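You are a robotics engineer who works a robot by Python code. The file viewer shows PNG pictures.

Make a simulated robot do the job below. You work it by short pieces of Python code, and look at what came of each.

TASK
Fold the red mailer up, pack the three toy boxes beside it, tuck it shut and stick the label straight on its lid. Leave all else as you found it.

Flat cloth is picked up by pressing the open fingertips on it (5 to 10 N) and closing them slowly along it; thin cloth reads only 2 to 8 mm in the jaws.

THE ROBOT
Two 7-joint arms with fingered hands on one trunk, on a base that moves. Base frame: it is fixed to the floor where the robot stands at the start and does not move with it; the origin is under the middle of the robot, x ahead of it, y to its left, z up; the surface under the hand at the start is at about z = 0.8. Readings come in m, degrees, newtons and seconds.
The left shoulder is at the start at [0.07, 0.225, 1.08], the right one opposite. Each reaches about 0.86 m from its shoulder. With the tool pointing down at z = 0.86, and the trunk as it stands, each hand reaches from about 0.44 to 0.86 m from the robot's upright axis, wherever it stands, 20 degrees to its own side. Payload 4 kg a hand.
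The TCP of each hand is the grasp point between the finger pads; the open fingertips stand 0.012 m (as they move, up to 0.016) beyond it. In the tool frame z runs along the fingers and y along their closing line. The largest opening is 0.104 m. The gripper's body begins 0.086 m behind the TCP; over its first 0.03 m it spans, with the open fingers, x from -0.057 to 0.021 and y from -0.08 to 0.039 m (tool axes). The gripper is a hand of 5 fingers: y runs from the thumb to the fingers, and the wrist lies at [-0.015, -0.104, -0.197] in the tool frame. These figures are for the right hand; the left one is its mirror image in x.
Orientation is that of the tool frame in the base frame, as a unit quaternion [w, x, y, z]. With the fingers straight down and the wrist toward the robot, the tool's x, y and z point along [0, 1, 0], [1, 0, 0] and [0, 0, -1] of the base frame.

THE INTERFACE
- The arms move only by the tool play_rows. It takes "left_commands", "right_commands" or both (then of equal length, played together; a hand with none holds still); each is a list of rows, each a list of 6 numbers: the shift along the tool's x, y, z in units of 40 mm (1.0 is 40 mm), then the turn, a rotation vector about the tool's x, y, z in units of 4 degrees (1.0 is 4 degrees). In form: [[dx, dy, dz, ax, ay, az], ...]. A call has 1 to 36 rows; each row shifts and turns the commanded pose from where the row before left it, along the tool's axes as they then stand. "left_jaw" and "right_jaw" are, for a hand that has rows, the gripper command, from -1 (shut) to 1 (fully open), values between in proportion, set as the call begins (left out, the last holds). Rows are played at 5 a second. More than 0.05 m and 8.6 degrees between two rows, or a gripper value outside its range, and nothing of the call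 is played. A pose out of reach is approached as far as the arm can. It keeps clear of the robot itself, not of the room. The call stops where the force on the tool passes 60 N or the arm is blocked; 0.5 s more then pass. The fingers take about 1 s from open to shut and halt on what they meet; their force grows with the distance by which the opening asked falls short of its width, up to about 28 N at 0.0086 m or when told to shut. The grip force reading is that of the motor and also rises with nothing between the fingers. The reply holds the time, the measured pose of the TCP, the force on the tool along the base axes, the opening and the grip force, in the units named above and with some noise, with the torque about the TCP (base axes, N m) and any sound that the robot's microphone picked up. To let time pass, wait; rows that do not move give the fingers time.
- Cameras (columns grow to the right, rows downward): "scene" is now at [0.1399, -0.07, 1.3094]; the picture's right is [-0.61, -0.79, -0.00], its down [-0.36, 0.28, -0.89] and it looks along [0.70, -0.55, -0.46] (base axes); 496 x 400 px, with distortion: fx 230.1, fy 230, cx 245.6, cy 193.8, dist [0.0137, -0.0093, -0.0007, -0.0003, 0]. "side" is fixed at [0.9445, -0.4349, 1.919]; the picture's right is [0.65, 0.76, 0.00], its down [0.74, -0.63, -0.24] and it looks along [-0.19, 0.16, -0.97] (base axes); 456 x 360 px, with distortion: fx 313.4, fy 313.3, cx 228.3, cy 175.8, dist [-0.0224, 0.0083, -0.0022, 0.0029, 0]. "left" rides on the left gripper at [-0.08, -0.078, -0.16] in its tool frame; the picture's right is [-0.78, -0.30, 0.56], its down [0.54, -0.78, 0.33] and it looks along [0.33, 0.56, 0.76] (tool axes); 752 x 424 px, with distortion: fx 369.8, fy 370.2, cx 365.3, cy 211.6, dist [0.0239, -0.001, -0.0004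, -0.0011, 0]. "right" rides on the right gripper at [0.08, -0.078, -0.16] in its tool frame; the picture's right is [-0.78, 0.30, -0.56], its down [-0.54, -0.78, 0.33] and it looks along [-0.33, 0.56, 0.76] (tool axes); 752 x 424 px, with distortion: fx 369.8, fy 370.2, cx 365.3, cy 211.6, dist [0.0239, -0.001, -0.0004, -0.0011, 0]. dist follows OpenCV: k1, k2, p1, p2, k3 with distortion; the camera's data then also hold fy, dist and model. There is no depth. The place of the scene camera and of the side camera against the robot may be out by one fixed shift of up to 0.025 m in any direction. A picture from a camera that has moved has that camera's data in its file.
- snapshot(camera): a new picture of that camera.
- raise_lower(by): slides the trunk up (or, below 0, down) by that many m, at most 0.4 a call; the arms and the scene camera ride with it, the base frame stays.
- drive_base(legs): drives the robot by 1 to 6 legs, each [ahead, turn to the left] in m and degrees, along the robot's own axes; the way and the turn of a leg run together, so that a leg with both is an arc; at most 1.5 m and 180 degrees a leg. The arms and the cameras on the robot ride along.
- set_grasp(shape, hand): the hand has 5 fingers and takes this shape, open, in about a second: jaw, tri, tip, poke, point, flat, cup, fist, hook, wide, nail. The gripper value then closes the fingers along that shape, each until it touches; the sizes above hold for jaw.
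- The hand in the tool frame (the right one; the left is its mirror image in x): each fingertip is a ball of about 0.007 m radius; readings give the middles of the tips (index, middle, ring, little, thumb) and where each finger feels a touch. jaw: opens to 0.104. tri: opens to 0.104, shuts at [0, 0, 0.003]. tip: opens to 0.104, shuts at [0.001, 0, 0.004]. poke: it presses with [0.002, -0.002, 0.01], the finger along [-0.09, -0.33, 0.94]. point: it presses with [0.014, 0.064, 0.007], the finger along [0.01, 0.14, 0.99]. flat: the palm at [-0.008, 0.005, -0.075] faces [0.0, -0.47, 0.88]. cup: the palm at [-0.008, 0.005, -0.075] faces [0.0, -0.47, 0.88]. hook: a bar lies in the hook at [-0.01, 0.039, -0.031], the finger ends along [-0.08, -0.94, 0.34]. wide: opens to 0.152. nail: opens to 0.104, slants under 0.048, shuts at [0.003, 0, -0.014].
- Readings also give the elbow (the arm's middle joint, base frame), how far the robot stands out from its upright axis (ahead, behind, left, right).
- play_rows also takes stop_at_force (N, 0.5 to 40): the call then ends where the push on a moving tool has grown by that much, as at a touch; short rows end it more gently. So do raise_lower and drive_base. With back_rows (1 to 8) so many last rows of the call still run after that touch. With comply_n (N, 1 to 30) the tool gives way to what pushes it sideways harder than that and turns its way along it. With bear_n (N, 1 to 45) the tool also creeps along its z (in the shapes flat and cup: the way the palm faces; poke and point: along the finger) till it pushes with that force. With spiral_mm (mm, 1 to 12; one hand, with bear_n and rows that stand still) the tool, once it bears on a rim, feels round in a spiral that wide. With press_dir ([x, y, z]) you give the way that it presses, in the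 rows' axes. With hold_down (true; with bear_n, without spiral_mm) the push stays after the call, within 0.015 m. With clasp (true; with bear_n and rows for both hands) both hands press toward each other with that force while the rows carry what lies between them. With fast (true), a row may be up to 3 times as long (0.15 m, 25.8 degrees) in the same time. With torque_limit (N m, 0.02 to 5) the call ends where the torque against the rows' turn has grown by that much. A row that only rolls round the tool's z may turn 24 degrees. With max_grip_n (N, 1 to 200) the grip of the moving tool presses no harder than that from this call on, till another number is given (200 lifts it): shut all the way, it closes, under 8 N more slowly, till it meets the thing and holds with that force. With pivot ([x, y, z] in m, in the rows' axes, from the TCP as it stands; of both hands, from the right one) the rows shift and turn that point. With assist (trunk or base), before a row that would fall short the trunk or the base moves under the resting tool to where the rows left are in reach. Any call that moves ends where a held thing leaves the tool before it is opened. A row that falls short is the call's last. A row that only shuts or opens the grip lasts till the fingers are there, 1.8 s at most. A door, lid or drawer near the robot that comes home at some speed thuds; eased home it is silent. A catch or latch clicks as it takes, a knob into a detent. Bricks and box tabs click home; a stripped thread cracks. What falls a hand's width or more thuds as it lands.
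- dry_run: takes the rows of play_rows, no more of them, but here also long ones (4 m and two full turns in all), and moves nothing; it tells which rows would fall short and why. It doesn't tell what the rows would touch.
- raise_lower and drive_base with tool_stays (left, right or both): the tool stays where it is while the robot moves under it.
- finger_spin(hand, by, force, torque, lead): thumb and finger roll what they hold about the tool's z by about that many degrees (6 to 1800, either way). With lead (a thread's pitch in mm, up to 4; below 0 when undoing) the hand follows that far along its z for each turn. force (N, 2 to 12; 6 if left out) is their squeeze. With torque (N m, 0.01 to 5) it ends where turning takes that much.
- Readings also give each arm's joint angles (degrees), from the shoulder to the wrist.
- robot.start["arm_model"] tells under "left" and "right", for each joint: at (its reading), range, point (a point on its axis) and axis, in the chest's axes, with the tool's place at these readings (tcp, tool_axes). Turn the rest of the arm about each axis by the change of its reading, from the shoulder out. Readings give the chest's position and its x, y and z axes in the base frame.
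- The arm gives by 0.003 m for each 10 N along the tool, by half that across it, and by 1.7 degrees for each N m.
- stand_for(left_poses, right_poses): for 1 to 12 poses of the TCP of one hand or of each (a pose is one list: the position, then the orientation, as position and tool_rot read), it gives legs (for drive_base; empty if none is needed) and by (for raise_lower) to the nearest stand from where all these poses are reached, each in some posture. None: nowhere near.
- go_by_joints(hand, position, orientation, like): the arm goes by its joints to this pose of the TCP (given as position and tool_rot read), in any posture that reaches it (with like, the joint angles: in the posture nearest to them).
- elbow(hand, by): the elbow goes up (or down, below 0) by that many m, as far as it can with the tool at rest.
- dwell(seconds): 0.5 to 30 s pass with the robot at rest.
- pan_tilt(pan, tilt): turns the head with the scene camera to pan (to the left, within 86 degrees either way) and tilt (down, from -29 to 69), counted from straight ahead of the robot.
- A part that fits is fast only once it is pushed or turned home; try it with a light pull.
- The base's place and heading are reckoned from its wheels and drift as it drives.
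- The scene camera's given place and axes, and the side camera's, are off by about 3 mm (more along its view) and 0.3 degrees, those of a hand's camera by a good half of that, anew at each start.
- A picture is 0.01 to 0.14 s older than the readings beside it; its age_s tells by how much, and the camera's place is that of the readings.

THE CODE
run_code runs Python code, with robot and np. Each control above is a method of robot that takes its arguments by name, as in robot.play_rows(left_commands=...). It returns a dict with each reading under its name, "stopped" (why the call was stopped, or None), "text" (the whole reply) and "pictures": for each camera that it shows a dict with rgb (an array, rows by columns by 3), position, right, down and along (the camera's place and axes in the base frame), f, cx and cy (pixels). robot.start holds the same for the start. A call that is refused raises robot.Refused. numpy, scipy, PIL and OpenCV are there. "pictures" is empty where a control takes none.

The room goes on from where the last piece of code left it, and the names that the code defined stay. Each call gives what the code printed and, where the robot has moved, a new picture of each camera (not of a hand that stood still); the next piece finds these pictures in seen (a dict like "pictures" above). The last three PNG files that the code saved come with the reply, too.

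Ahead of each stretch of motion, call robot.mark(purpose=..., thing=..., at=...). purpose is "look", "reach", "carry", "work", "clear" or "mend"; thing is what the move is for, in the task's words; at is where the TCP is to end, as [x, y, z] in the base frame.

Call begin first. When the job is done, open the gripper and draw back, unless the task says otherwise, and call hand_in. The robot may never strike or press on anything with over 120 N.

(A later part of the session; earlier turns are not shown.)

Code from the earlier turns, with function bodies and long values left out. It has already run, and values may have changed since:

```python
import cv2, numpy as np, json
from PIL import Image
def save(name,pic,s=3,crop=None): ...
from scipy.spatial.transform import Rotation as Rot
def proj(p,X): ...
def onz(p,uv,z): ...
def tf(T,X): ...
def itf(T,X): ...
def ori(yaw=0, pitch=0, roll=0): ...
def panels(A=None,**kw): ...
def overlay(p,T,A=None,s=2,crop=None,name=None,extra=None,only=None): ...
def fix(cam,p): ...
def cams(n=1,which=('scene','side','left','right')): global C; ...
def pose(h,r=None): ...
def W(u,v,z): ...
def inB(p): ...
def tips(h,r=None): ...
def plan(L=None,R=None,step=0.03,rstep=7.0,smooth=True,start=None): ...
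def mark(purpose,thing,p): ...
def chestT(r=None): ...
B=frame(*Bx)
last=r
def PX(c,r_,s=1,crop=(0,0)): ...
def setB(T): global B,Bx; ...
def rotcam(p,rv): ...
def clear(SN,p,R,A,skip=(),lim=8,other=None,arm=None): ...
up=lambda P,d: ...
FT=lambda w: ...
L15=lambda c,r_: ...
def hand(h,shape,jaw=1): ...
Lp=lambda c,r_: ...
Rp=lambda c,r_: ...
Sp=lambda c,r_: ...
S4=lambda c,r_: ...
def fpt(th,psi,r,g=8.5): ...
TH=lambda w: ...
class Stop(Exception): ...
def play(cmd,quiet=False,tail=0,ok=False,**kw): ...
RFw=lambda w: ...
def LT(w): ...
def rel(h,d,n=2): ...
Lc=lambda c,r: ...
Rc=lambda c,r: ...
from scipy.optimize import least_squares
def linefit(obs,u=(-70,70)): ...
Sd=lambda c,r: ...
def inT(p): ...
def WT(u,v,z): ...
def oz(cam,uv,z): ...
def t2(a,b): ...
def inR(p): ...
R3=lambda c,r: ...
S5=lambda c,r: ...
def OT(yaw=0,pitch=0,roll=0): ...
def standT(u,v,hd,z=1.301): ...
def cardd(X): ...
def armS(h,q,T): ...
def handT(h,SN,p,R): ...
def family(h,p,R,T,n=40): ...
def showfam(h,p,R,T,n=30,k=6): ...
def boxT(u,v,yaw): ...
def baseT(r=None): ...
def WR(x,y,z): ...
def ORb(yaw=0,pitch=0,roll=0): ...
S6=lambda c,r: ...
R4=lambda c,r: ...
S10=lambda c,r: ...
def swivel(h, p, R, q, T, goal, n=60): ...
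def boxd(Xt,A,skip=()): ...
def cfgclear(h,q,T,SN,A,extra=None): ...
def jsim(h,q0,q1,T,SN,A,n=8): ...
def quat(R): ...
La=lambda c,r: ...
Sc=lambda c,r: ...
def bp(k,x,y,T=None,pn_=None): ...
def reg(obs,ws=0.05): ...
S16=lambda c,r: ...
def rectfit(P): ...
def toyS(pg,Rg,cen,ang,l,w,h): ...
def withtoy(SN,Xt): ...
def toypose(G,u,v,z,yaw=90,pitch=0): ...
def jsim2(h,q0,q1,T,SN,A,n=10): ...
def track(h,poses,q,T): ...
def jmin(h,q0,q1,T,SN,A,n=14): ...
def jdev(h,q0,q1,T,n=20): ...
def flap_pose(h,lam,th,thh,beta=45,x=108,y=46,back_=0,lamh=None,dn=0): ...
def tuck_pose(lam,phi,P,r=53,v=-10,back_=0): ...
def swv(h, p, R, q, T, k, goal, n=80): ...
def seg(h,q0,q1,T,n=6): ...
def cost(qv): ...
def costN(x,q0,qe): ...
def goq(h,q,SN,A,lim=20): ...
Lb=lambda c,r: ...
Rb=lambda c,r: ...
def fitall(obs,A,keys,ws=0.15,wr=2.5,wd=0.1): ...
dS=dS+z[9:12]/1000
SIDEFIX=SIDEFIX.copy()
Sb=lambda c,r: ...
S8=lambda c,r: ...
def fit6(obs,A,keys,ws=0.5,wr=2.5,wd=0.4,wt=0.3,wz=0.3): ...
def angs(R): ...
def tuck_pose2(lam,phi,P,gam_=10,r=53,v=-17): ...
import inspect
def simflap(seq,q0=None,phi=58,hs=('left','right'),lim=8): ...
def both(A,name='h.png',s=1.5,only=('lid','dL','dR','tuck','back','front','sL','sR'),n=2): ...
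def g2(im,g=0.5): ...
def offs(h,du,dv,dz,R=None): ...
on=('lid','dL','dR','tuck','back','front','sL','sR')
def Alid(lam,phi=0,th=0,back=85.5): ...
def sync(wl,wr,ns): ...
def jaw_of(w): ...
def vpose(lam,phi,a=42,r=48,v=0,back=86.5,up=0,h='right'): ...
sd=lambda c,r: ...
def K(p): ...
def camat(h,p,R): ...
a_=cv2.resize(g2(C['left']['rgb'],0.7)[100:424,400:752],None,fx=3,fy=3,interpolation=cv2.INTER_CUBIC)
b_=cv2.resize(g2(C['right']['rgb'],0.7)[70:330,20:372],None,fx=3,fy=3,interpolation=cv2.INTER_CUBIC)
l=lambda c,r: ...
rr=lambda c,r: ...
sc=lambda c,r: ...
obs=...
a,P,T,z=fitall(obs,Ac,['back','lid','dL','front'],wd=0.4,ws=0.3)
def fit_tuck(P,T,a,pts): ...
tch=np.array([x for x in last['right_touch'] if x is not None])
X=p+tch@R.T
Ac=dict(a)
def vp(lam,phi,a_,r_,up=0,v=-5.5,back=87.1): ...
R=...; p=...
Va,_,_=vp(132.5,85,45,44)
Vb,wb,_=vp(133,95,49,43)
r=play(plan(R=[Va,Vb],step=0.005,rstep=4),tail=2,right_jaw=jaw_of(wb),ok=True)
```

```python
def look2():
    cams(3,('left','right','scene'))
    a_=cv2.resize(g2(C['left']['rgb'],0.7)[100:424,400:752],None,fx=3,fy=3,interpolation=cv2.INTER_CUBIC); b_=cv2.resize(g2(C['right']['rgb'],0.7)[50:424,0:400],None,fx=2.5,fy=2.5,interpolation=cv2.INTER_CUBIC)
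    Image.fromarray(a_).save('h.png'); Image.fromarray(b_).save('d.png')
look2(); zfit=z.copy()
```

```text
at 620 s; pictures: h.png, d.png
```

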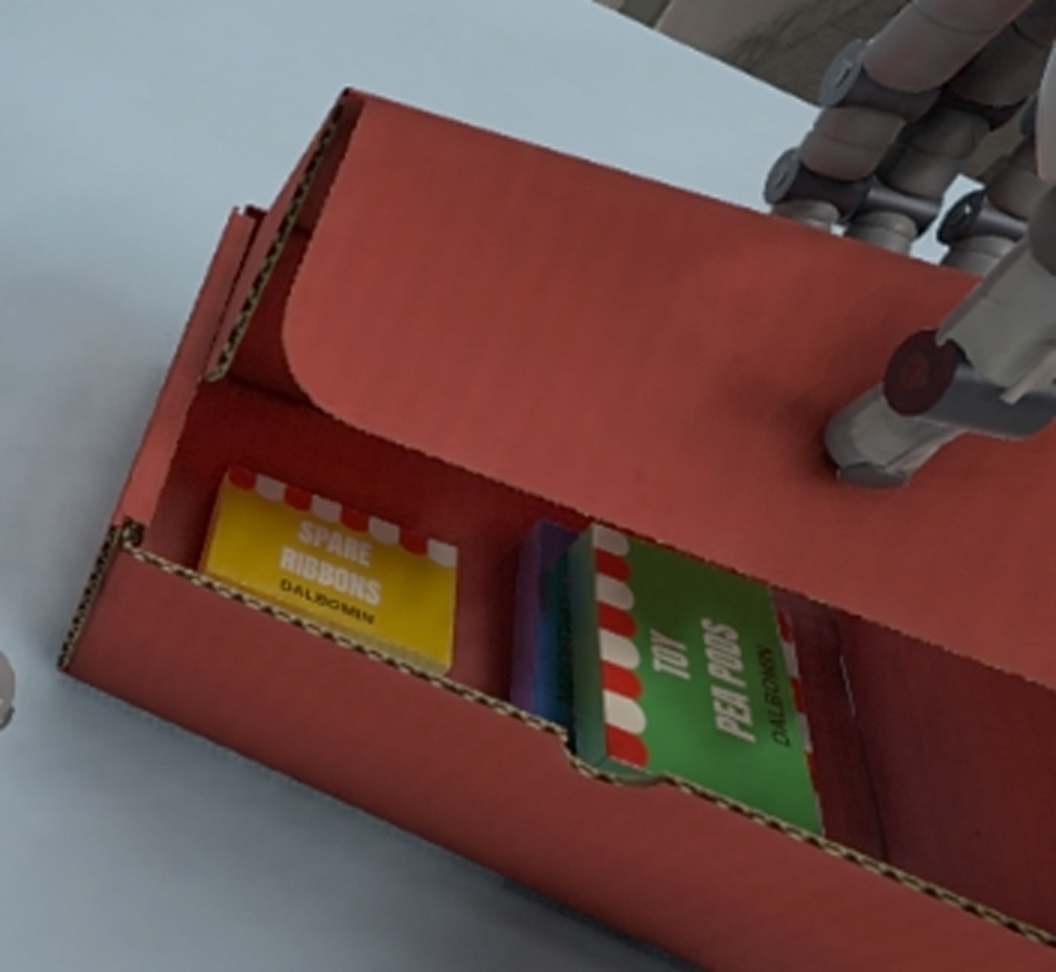

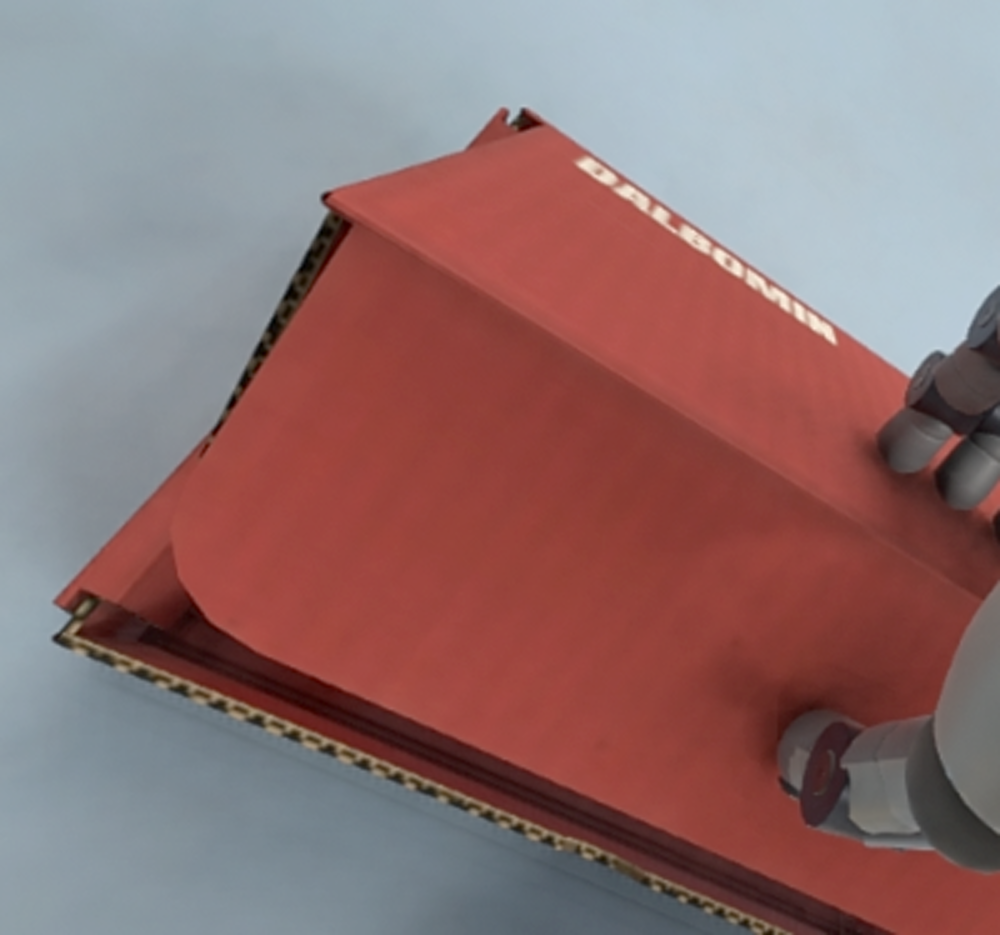

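```python
rr=lambda c,r:PX(c,r,2.5,(0,50))
def state(pts,edges,A0):
    # pts: corner picks; edges: picks on the tuck flap's free edge (outer face)
    def mk(y):
        aa=dict(A0,back=y[0],lid=y[1]-y[0],tuck=y[2],front=y[3]); d=np.eye(4); d[:3,:3]=Rot.from_euler('z',y[6],degrees=True).as_matrix(); d[:2,3]=y[4:6]/1000
        return aa,B@d,{'left':rotcam(C['left'],y[7:10]),'right':rotcam(C['right'],y[10:13])}
    y0=np.r_[A0['back'],A0['back']+A0['lid'],A0['tuck'],A0['front'],0,0,0,zfit[3:9]]
    def f(y):
        aa,T,P=mk(y); pn=panels(aa); out=[]
        for c,k,x,yy,uv in pts: out+=list(proj(P[c],tf(T@pn[k][0],np.array([x,yy,0])/1000))[0]-uv)
        for c,uv in edges:
            e=proj(P[c],tf(T@pn['tuck'][0],np.array([[73,v,-1.0] for v in np.linspace(-88,88,100)])/1000)); i=min(np.argmin(np.linalg.norm(e-uv,axis=1)),98); t=e[i+1]-e[i]; t/=np.linalg.norm(t); out.append(t[0]*(uv-e[i])[1]-t[1]*(uv-e[i])[0])
        return np.r_[out,(y-y0)[:4]*[0.3,0.01,0.01,0.3],(y-y0)[7:]*2.5]
    s=least_squares(f,y0+1e-3,loss='soft_l1'); aa,T,P=mk(s.x); print('back,lam,phi,front,du,dv,yaw',s.x[:7].round(1),'res',s.fun[:2*len(pts)+len(edges)].round(1))
    pn=panels(aa); print('tuck tip',(tf(pn['tuck'][0],np.array([73,0,-1.5])/1000)*1000).round(1),'front top inner',(tf(pn['front'][0],np.array([-77.5,0,1.5])/1000)*1000).round(1))
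    p,R=pose('right'); tp=tips('right'); print('finger centres in lid',(itf(T@pn['lid'][0],tp[:3])*1000).round(1).tolist(),'thumb in tuck',(itf(T@pn['tuck'][0],tp[4])*1000).round(1))
    return aa,T
aa,T=state([('left','lid',155.5,114.5,l(347,91)),('left','front',-77.5,123,l(126,543)),('left','front',0,123,l(70,672)),('left','front',-77.5,11,l(566,732)),('left','back',78.5,123,l(249,207)),
('right','lid',155.5,114.5,rr(326,199)),('right','front',-77.5,123,rr(66,638)),('right','back',78.5,123,rr(525,111))],[('left',l(400,442)),('left',l(700,557)),('left',l(1000,671)),('right',rr(330,684)),('right',rr(600,802)),('right',rr(850,915))],Alid(136,85,87,87.1))
```

```text
back,lam,phi,front,du,dv,yaw [ 8.630e+01  1.347e+02  8.930e+01  8.570e+01  7.000e-01 -1.500e+00
 -1.000e-01] res [ 1.1 -0.2 -0.2  0.3 -0.1 -0.2  0.2 -0.7 -0.2 -0.  -0.1 -0.3 -0.4 -0.1
  0.8  0.3  1.1  0.3 -0.3  0.4  0.2 -0.6]
tuck tip [-78.8   0.  140.2] front top inner [-83.3   0.   78.4]
finger centres in lid [[110.5, 3.8, -7.2], [110.7, -13.8, -7.9], [115.7, -30.6, -7.7]] thumb in tuck [38.5 -2.6 -6.7]
at 620 s; pictures: none, as the robot has not moved
```

```python
np.set_printoptions(suppress=True)
setB(T)
def vq(lam,phi,a_,r_,off=7.3,v=-3,back=86.5,zt=3.2,yc=-1.3):
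    pn=panels(Alid(lam,phi,88,back)); f=tf(pn['lid'][0],np.array([155.5-a_,v,-off])/1000)*1000; t=tf(pn['tuck'][0],np.array([r_,v,-off+0.5])/1000)*1000
    ch=np.linalg.norm(f-t); y=(f-t)/ch; P_=np.degrees(np.arctan2(y[2],y[0])); R=ori(0,P_,0); p=(f+t)/2-R[:,2]*zt-R[:,1]*yc
    return (W(*p),B[:3,:3]@R),ch,P_
print('now',inB(pose('right')[0]))
for s in((134.7,89.3,45,38.5),(137,98,45,37.5),(141,106,45,37),(150,106,45,37),(158,104,45,37)):
    (p,R),ch,P_=vq(*s); print(s,inB(p),round(ch,1),round(P_,1))
Va=vq(137,98,45,37.5)[0]; Vb=vq(141,106,45,37)[0]
r=play(plan(R=[Va,Vb],step=0.005,rstep=4),tail=2,right_jaw=jaw_of(52),ok=True); print(r['right_fingertips'])
look2()
```

```text
now [-21.5  -2.8 168.8]
(134.7, 89.3, 45, 38.5) [-21.8  -3.  168.6] 69.4 -4.1
(137, 98, 45, 37.5) [-23.3  -3.  162.5] 65.0 1.3
(141, 106, 45, 37) [-26.8  -3.  153.5] 60.9 8.3
(150, 106, 45, 37) [-37.   -3.  135.3] 60.9 17.3
(158, 104, 45, 37) [-44.2  -3.  118.2] 61.9 24.4
t 621.4 stopped: None base [0.1754, 0.0042, -41.8] chest z 1.3043
  > left_mean force: [-0.17, -0.22, -0.28]
  > right_mean force: [-1.11, 1.13, 3.29]
  > right_touch: [-, -, -, -, [0.0002, -0.0298, 0.0064]]
  > right joints allow a turn about the tool's z of: [30.0, -250.0]
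  > stops so far: 1, the hardest at 64 N
  right tcp [-27.5  -2.2 153.7] F [-1.5  0.   2.7] w 0.0504 g 0.6 idx [  3.4   3.3 153.7] thumb [-62.2  -2.1 145.9] q [ 47  21 -74 109   6 -97  82] elb [-177. -326.  286.]
[[0.0056, 0.0306, 0.0042], [-0.0113, 0.0312, 0.0031], [-0.0272, 0.0281, -0.0002], [-0.0418, 0.0282, -0.0121], [0.0, -0.0354, 0.003]]
at 621 s; pictures: scene, right, side, h.png, d.png
```

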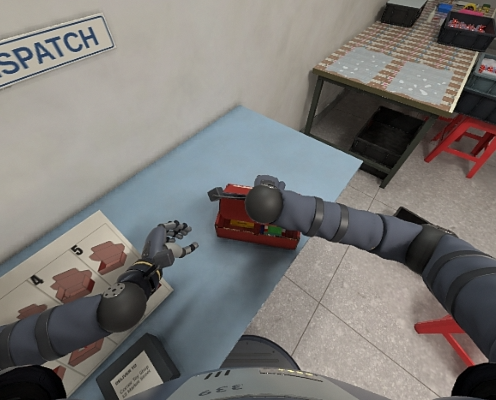

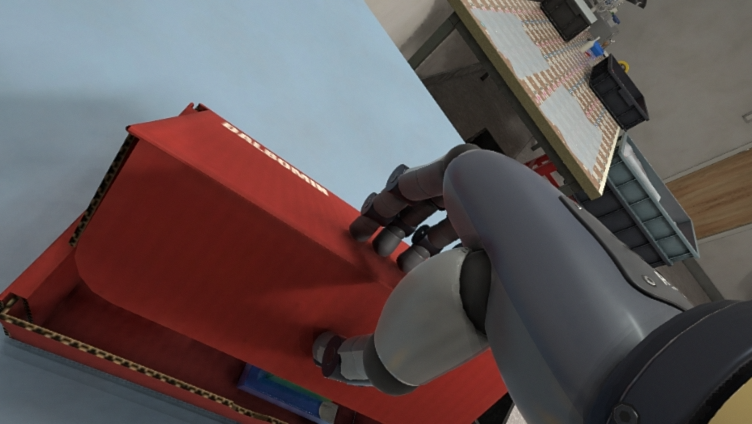

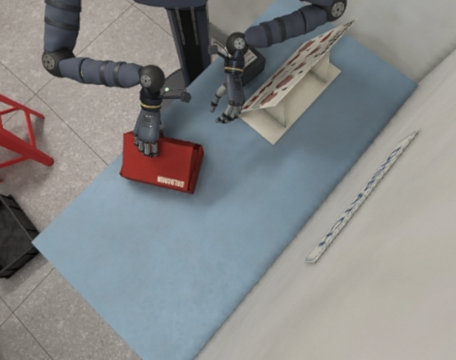

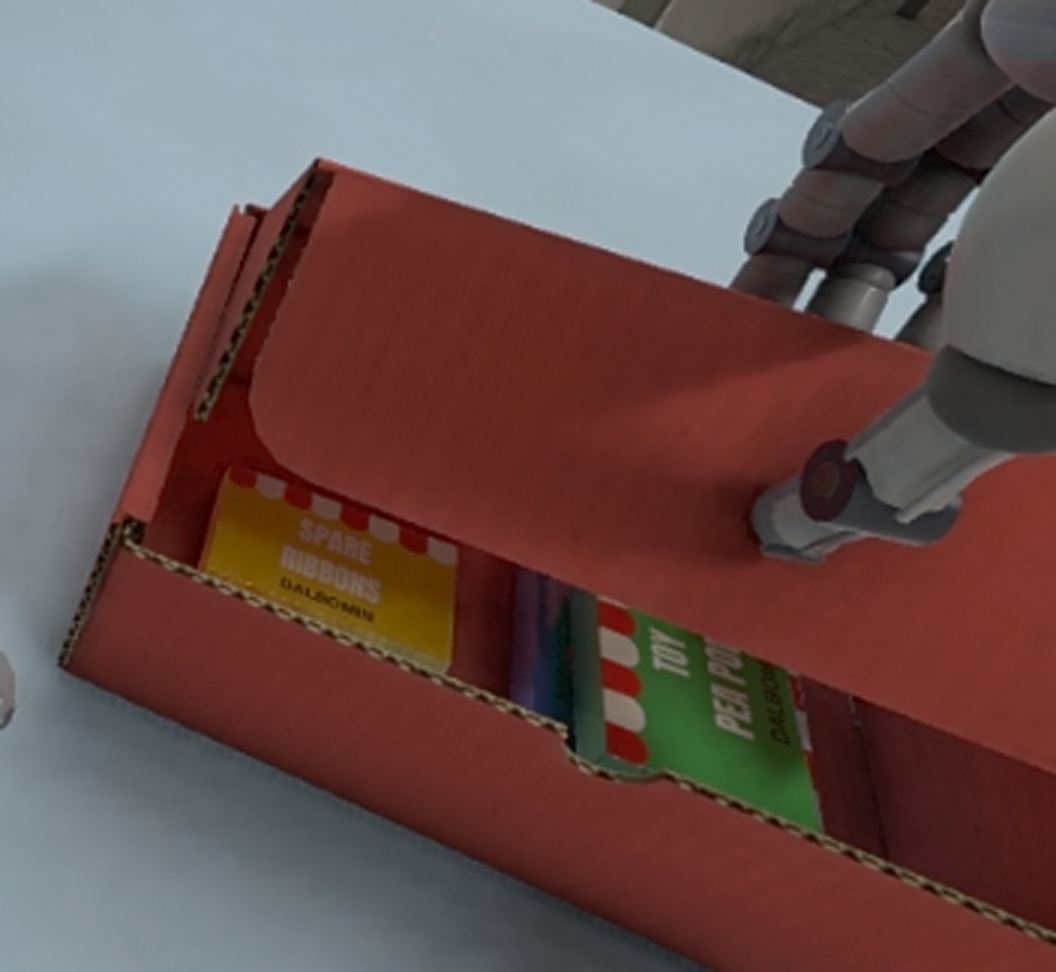

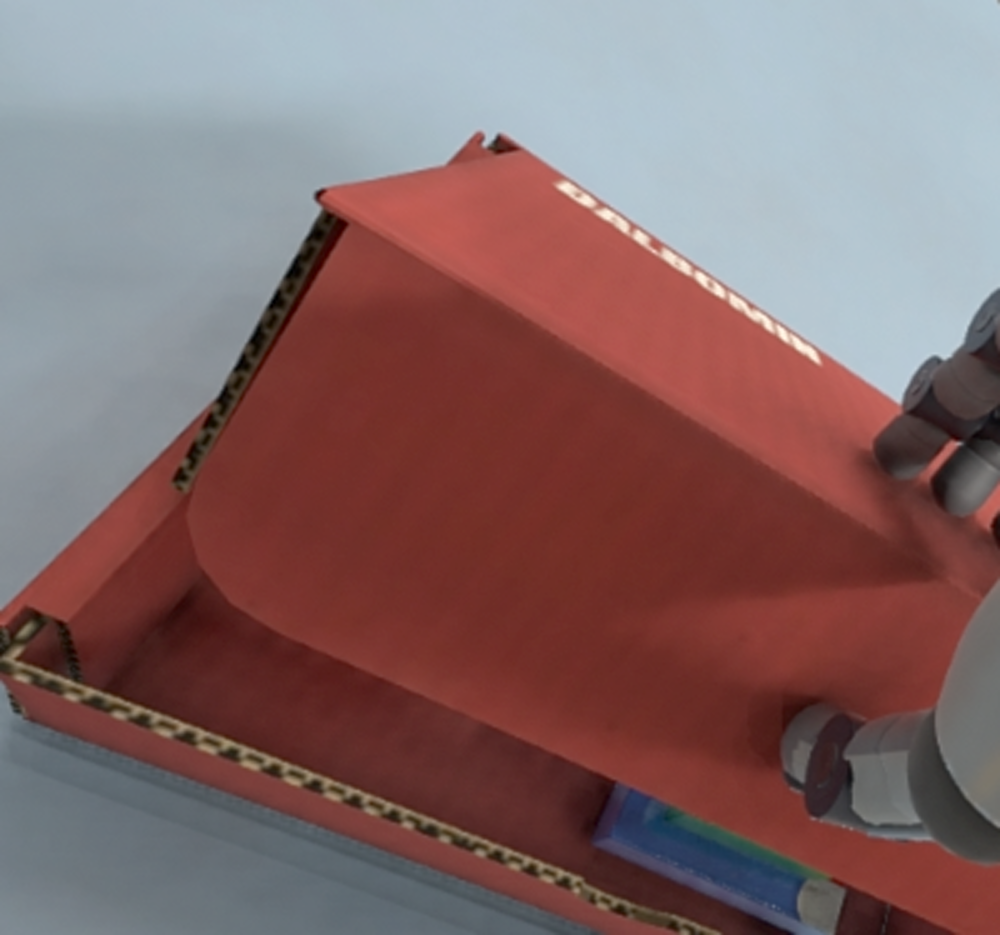

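```python
aa,T=state([('left','lid',155.5,114.5,l(318,161)),('left','front',-77.5,123,l(126,541)),('left','front',0,123,l(70,671)),('left','front',-77.5,11,l(566,730)),('left','back',78.5,123,l(249,206)),
('right','lid',155.5,114.5,rr(320,196)),('right','front',-77.5,123,rr(4,664)),('right','back',78.5,123,rr(500,137))],[('left',l(400,518)),('left',l(700,636)),('left',l(1000,752)),('right',rr(330,653)),('right',rr(600,772)),('right',rr(900,907))],Alid(141,100,87,86.5))
for zz in(20,25,30): print(zz,[(itf(T,onz(C['right'],uv,0.801+zz/1000))*1000).round()[:2] for uv in(rr(612,815),rr(822,900))])
print((itf(T,onz(C['right'],rr(597,846),0.8035))*1000).round())
```

```text
back,lam,phi,front,du,dv,yaw [ 86.3 141.2 100.   85.7  -0.    1.2   0. ] res [ 0.7  0.1 -0.5  0.6 -0.2 -0.1 -0.  -0.3 -0.1  0.2  0.   0.2 -0.5 -0.6
  0.6  0.2 -0.1 -0.3  0.1  0.7 -0.  -0.8]
tuck tip [-73.6   0.  113.5] front top inner [-83.3   0.   78.4]
finger centres in lid [[109.4, 2.1, -7.4], [109.9, -14.8, -8.6], [114.5, -30.7, -8.6]] thumb in tuck [39.1 -3.3 -7.1]
20 [array([-56.,  -8.]), array([-54., -81.])]
25 [array([-57.,  -6.]), array([-56., -79.])]
30 [array([-59.,  -5.]), array([-57., -76.])]
[-61. -13.   2.]
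at 621 s; pictures: none, as the robot has not moved
```

```python
setB(T)
def about_hinge(p,R,deg,hu=84,hz=79.3):
    c=W(hu,0,hz); M=Rot.from_rotvec(-np.radians(deg)*B[:3,1]).as_matrix(); return c+M@(p-c),M@R
p0,R0=pose('right'); ws=[about_hinge(p0,R0,d) for d in(5,10,15,20)]
print([inB(p) for p,R in ws])
cmd=plan(R=ws,step=0.006,rstep=4); d_=robot.dry_run(**cmd); print(d_['text'][:100]); assert 'every row' in d_['text']
mark('work','mailer lid and tuck flap',ws[-1][0])
r=play(cmd,tail=2,right_jaw=jaw_of(48),stop_at_force=9,ok=True); print(r['right_fingertips'])
look2()
```

```text
[array([-33.5,  -3.4, 143.7]), array([-38.7,  -3.4, 133.2]), array([-42.9,  -3.4, 122.3]), array([-46.2,  -3.4, 111.1])]
every row is in reach
right fingertips at the last pose, as now bent (base frame): [[0.541, -0.366, 
t 624.2 stopped: None base [0.1754, 0.0042, -41.8] chest z 1.3031
  > left_mean force: [-0.34, -0.24, -0.01]
  > right_mean force: [-0.45, 0.86, 2.74]
  > right_touch: [[0.0071, 0.026, 0.0084], [-0.0145, 0.0292, 0.0111], -, -, [-0.0006, -0.0288, 0.0066]]
  > right joints allow a turn about the tool's z of: [60.0, -120.0]
  > stops so far: 1, the hardest at 64 N
  right tcp [-45.3  -4.4 109.4] F [-1.2  0.7  2.9] w 0.0487 g 1.3 idx [-16.9   1.6 120. ] thumb [-73.8  -3.3  91. ] q [ 40  20 -89 107 -24 -96  95] elb [-205. -328.  262.]
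[[0.0062, 0.03, 0.004], [-0.0113, 0.0312, 0.0031], [-0.0272, 0.0281, -0.0002], [-0.0414, 0.0272, -0.0121], [0.0008, -0.0338, 0.0028]]
at 624 s; pictures: scene, right, side, h.png, d.png
```

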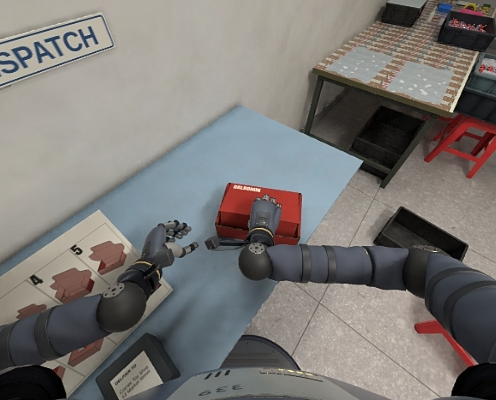

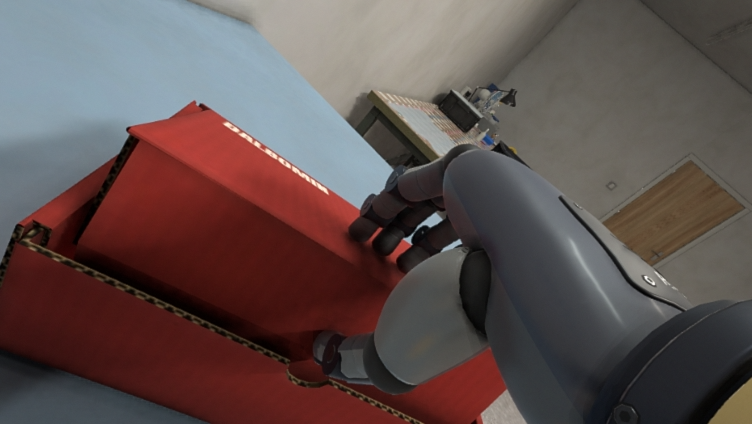

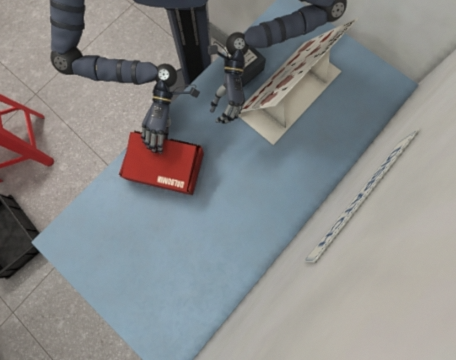

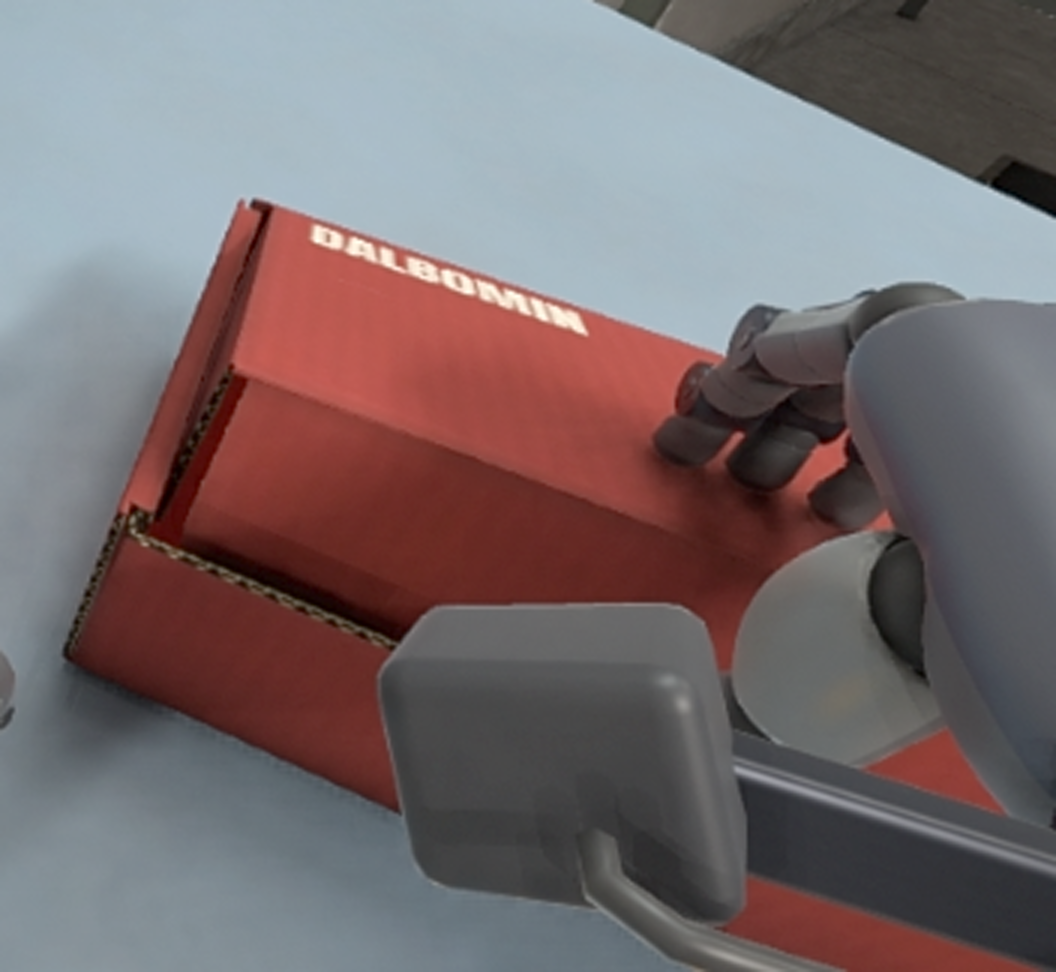

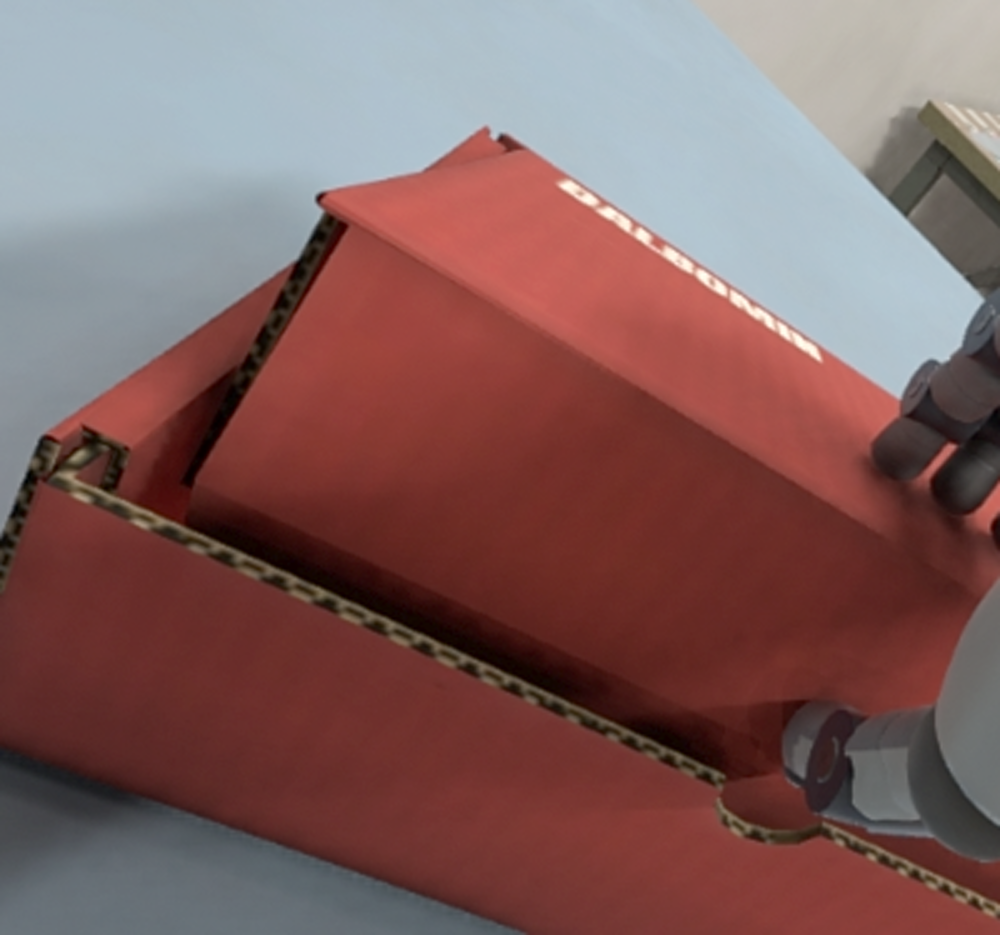

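```python
def fpose(lam,x,P_,yf=36,off=7.3,v=-4.4,back=86.5):
    c=tf(panels(Alid(lam,90,88,back))['lid'][0],np.array([x,v,-off])/1000)*1000; R=ori(0,P_,0); return W(*(c-R@np.array([0,yf,3.6]))),B[:3,:3]@R
ws=[fpose(163,108,18),fpose(167,106,6),fpose(173,104,-4),fpose(179,103,-9),fpose(183,103,-10)]
for (p,R),lam in zip(ws,(163,167,173,179,183)): print(inB(p),'thumb',inB(p+R@np.array([0,-37,3])/1000),clear(hand('right','jaw',jaw_of(60)),p,R,Alid(lam,95 if lam<170 else 90,88,86.5),lim=10))
cmd=sync(None,ws,[2,3,3,3,2]); d_=robot.dry_run(**cmd); print(d_['text'][:100]); assert 'every row' in d_['text']
mark('work','mailer lid',ws[-1][0])
r=play(cmd,tail=2,right_jaw=jaw_of(60),stop_at_force=11,ok=True); print(r['right_fingertips'],r['right_touch'])
look2()
```

```text
[-52.7  -4.4 110.2] thumb [-87.   -4.4  95.9] lid/mid:-1 tuck/thumb:8
[-54.   -4.4 110.1] thumb [-90.5  -4.4 103.3] lid/mid:-1
[-54.2  -4.4 105.4] thumb [-91.3  -4.4 105. ] lid/mid:-1
[-54.1  -4.4  97.6] thumb [-91.1  -4.4 100.5] lid/mid:-2
[-54.3  -4.4  91. ] thumb [-91.2  -4.4  94.5] lid/mid:-2
every row is in reach
right fingertips at the last pose, as now bent (base frame): [[0.535, -0.358, 
t 627.4 stopped: None base [0.1754, 0.0042, -41.8] chest z 1.3032
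  > left_mean force: [-0.09, -0.25, 0.04]
  > right_mean force: [0.36, -0.38, 6.67]
  > right_touch: [[0.0096, 0.0382, 0.0123], [-0.0068, 0.0348, 0.0126], -, -, -]
  > right joints allow a turn about the tool's z of: [110.0, -220.0]
  > stops so far: 1, the hardest at 64 N
  right tcp [-53.8  -3.3  93.5] F [ 0.7 -0.8  6.8] w 0.0614 g 0.1 idx [-18.5   3.1  84.3] thumb [-92.2  -3.6  96.9] q [ 44  20 -70 101  20 -93  79] elb [-185. -323.  278.]
[[0.0064, 0.0363, 0.0033], [-0.0113, 0.0366, 0.004], [-0.0281, 0.0321, 0.0001], [-0.0421, 0.0321, -0.0122], [-0.0003, -0.0384, 0.0029]] [[0.0096, 0.0382, 0.0123], [-0.0068, 0.0348, 0.0126], None, None, None]
at 627 s; pictures: scene, right, side, h.png, d.png
```

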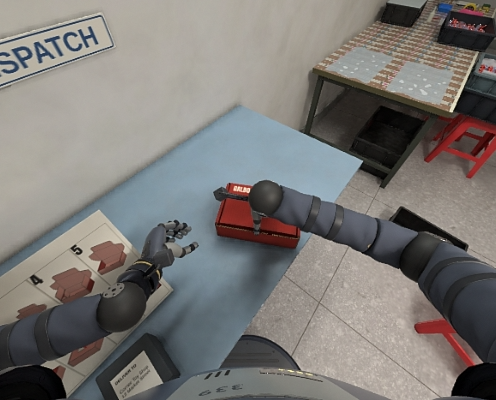

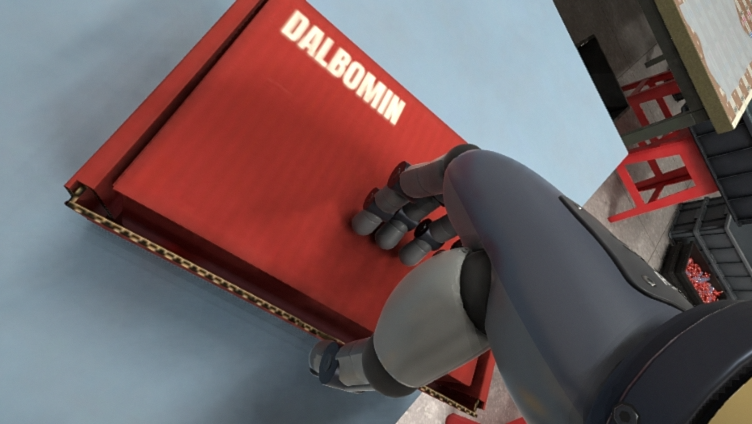

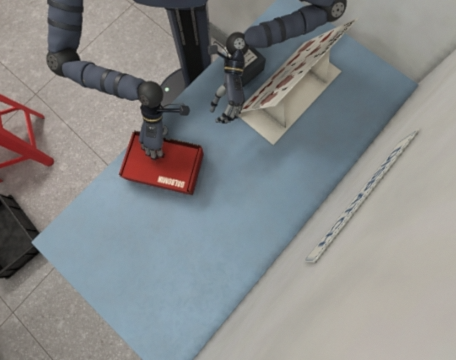

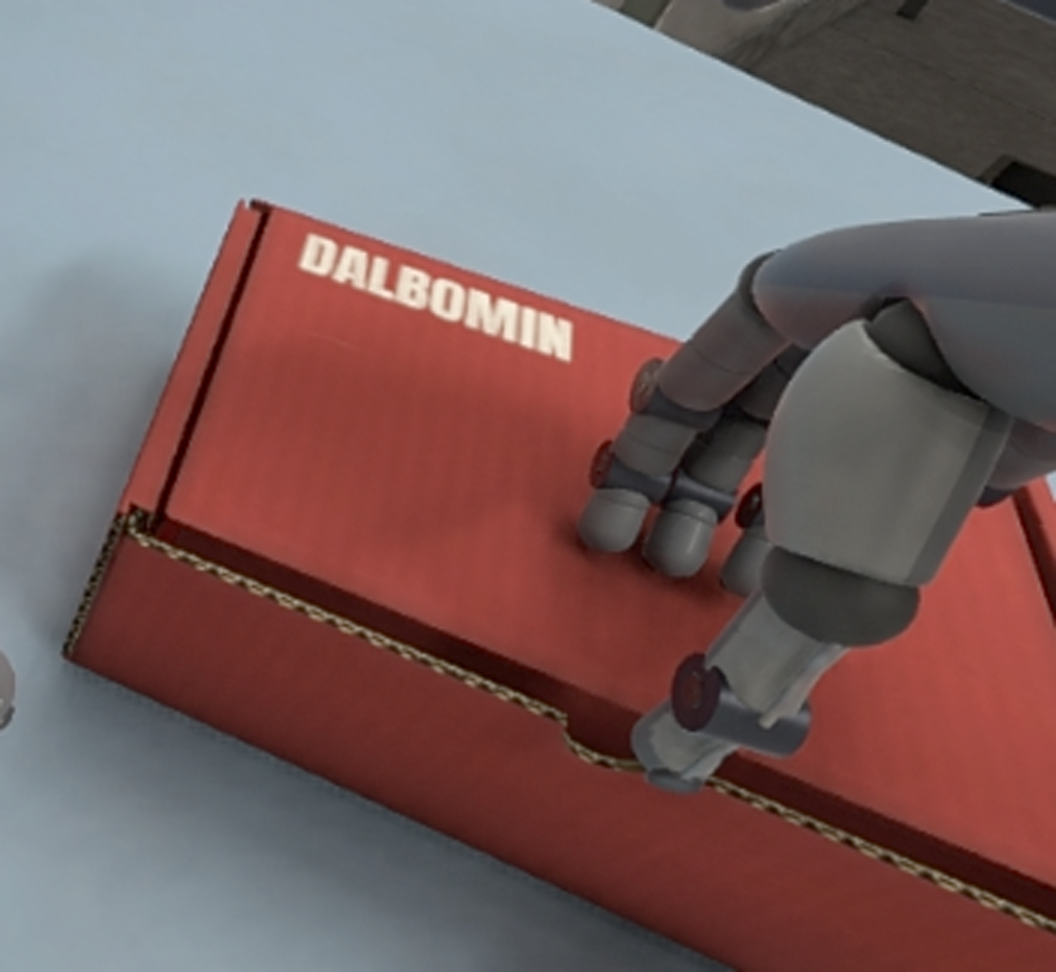

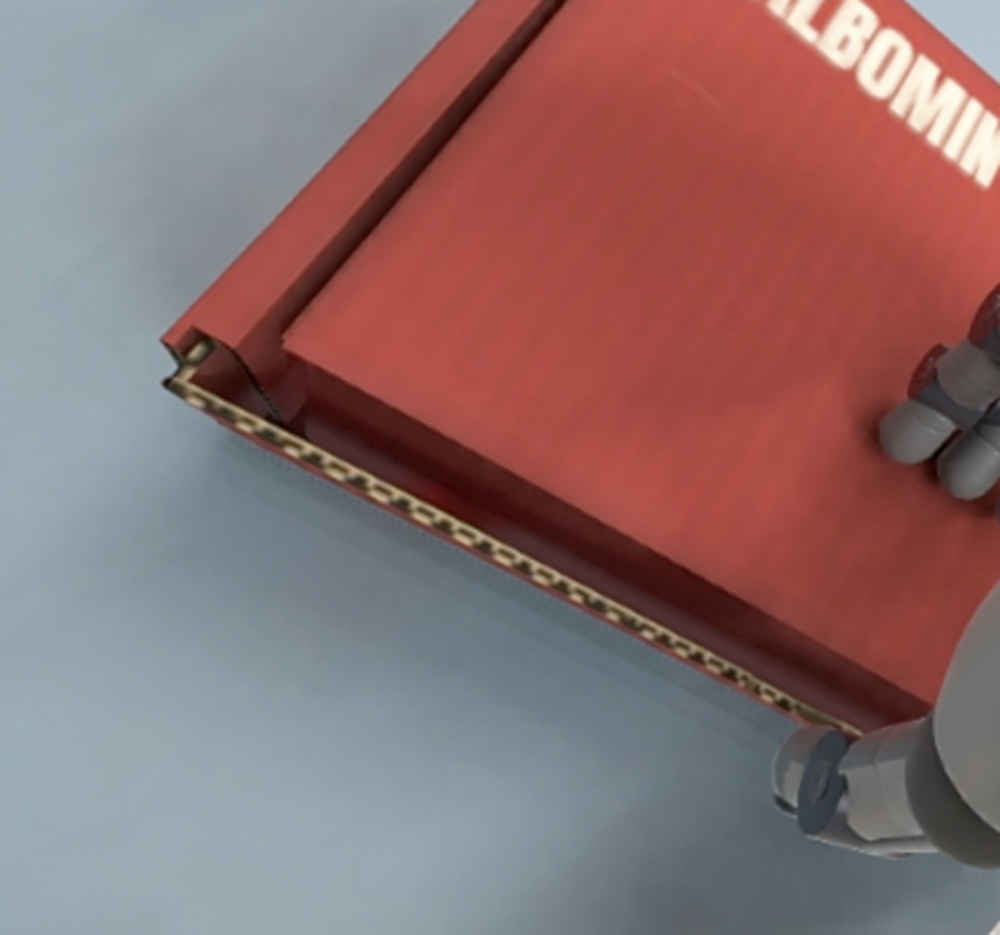

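```python
tg=offs('right',0,0,30); mark('clear','mailer lid',tg[0])
r=play(sync(None,[offs('right',0,0,6),tg],[2,2]),tail=2,ok=True)
look2()
```

```text
t 628.8 stopped: None base [0.1754, 0.0042, -41.8] chest z 1.3032
  > left_mean force: [-0.21, 0.15, 0.27]
  > right_mean force: [-0.28, 0.31, -0.03]
  > right joints allow a turn about the tool's z of: [100.0, -230.0]
  > stops so far: 1, the hardest at 64 N
  right tcp [-53.7  -4.6 120.7] F [ 0.3  0.1 -0.4] w 0.0619 g 0.1 idx [-18.4   0.8 110.7] thumb [-92.2  -4.3 124.6] q [ 45  20 -69 104  23 -97  78] elb [-180. -320.  284.]
at 629 s; pictures: scene, right, side, h.png, d.png
```

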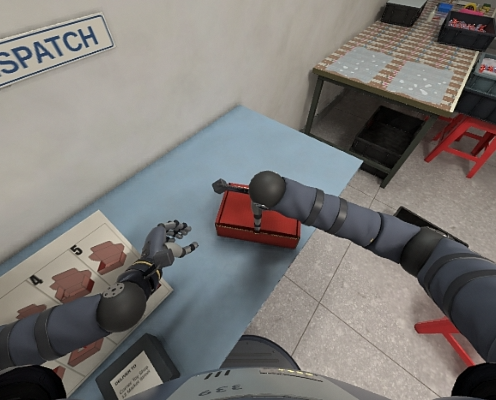

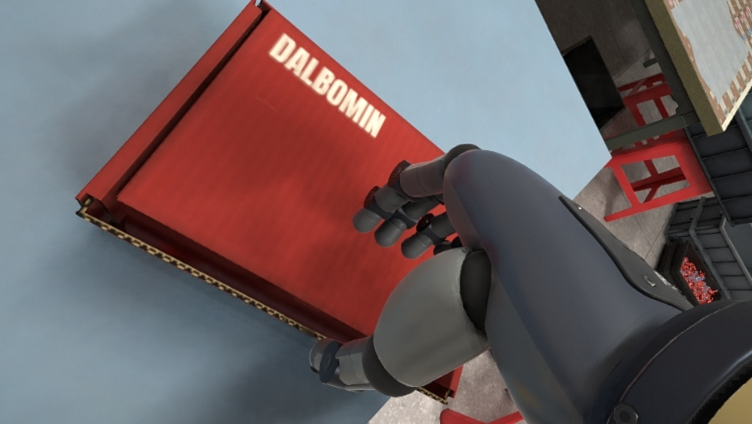

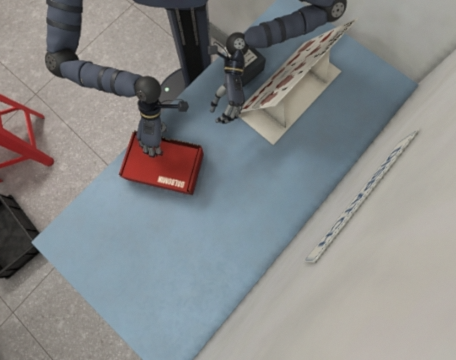

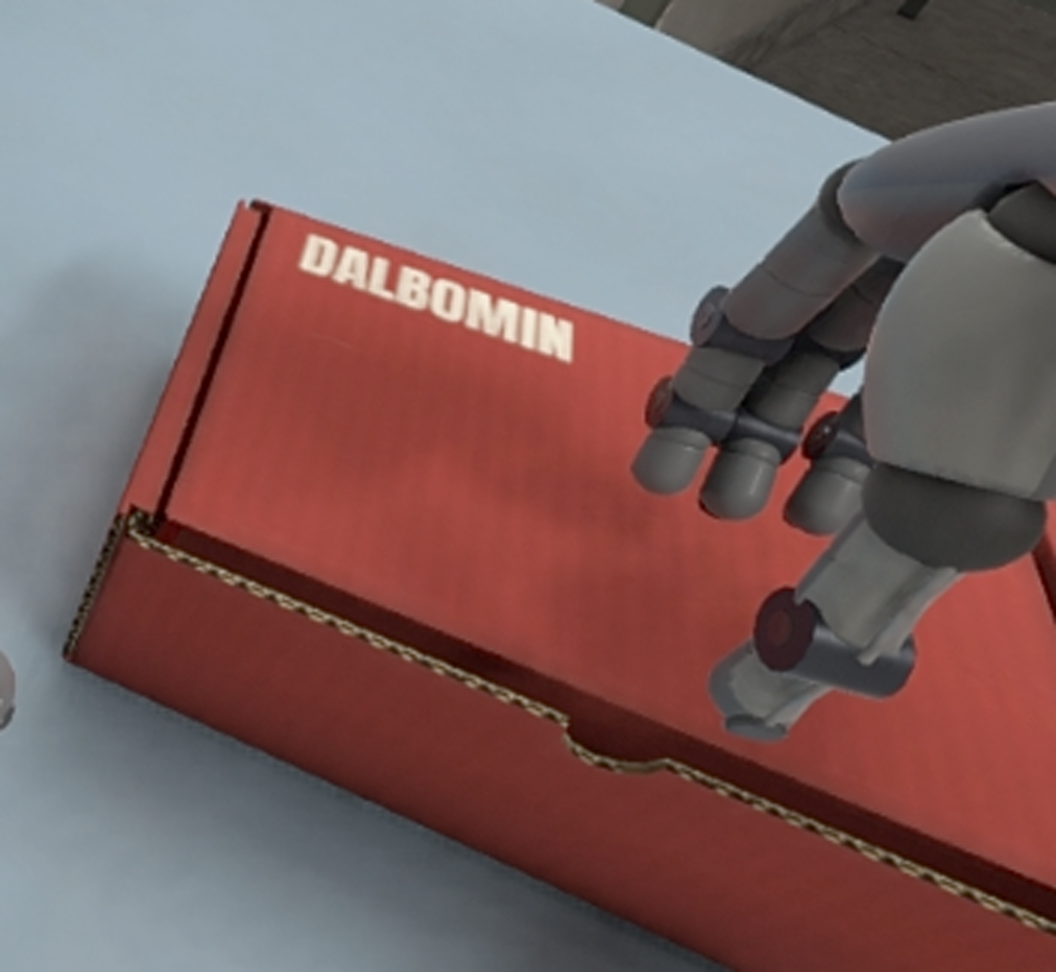

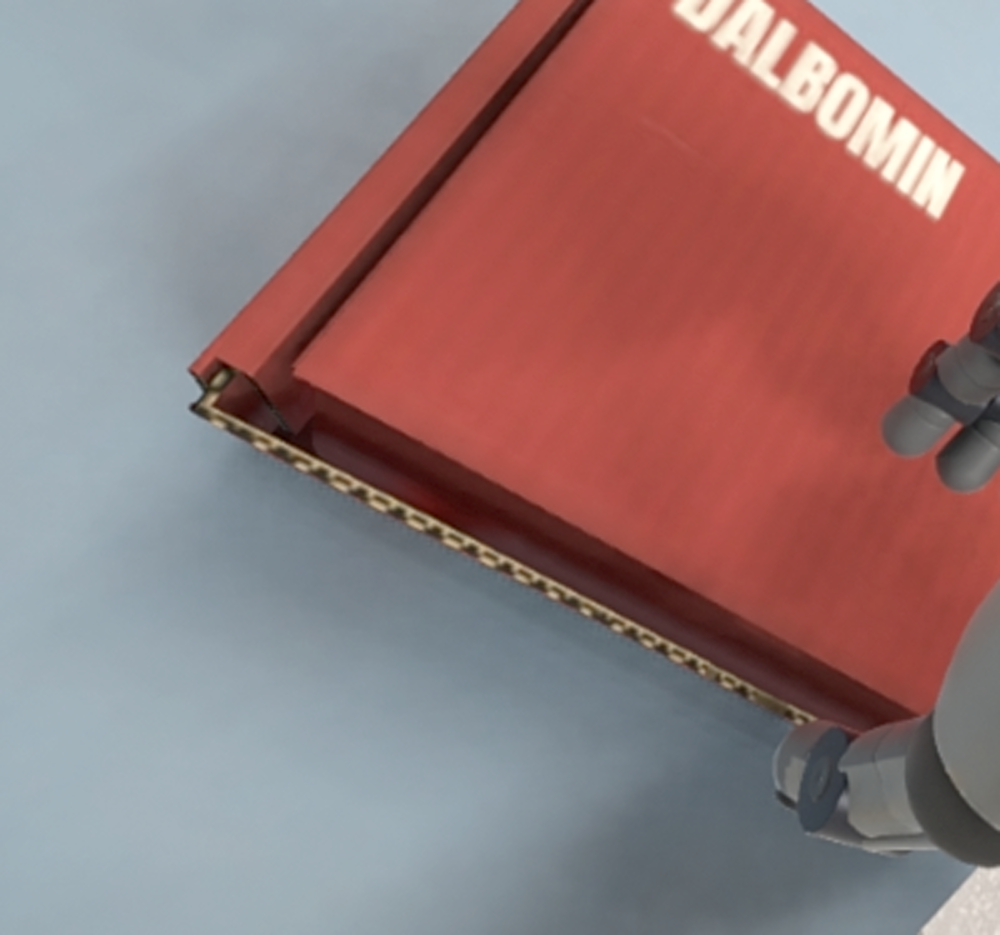

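```python
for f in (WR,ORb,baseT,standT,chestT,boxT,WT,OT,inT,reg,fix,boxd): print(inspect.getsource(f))
print(boxT()); print(dS,SIDEFIX)
```

```text
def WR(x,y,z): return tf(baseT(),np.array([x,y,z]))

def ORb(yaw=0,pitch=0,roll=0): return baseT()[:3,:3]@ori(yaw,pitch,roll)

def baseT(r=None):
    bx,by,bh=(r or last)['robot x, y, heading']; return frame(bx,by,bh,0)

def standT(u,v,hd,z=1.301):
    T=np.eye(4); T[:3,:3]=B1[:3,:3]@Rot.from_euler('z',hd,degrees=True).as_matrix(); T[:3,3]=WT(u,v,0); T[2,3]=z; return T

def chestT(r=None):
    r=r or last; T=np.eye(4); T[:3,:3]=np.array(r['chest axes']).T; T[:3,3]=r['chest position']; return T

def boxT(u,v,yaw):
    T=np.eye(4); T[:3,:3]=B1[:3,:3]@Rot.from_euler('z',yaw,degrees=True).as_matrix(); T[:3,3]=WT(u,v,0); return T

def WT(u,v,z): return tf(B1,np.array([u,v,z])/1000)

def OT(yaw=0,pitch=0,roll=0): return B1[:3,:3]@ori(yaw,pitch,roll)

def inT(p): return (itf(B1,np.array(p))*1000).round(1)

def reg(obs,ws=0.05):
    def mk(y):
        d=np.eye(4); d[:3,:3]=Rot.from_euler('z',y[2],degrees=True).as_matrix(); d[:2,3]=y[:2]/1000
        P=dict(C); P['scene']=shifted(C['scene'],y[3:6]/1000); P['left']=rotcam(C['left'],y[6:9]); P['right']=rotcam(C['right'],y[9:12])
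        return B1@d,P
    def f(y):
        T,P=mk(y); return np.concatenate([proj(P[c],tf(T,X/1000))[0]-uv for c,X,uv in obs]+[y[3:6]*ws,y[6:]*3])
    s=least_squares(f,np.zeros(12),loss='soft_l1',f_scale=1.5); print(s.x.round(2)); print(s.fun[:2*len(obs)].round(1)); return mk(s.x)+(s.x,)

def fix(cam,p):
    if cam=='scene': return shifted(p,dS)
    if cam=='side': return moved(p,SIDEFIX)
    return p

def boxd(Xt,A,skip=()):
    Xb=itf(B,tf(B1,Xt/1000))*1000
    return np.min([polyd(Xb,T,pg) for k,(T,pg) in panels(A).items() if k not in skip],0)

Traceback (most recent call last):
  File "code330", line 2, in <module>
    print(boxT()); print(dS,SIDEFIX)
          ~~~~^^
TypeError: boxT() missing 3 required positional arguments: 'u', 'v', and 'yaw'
at 629 s; pictures: none, as the robot has not moved
```

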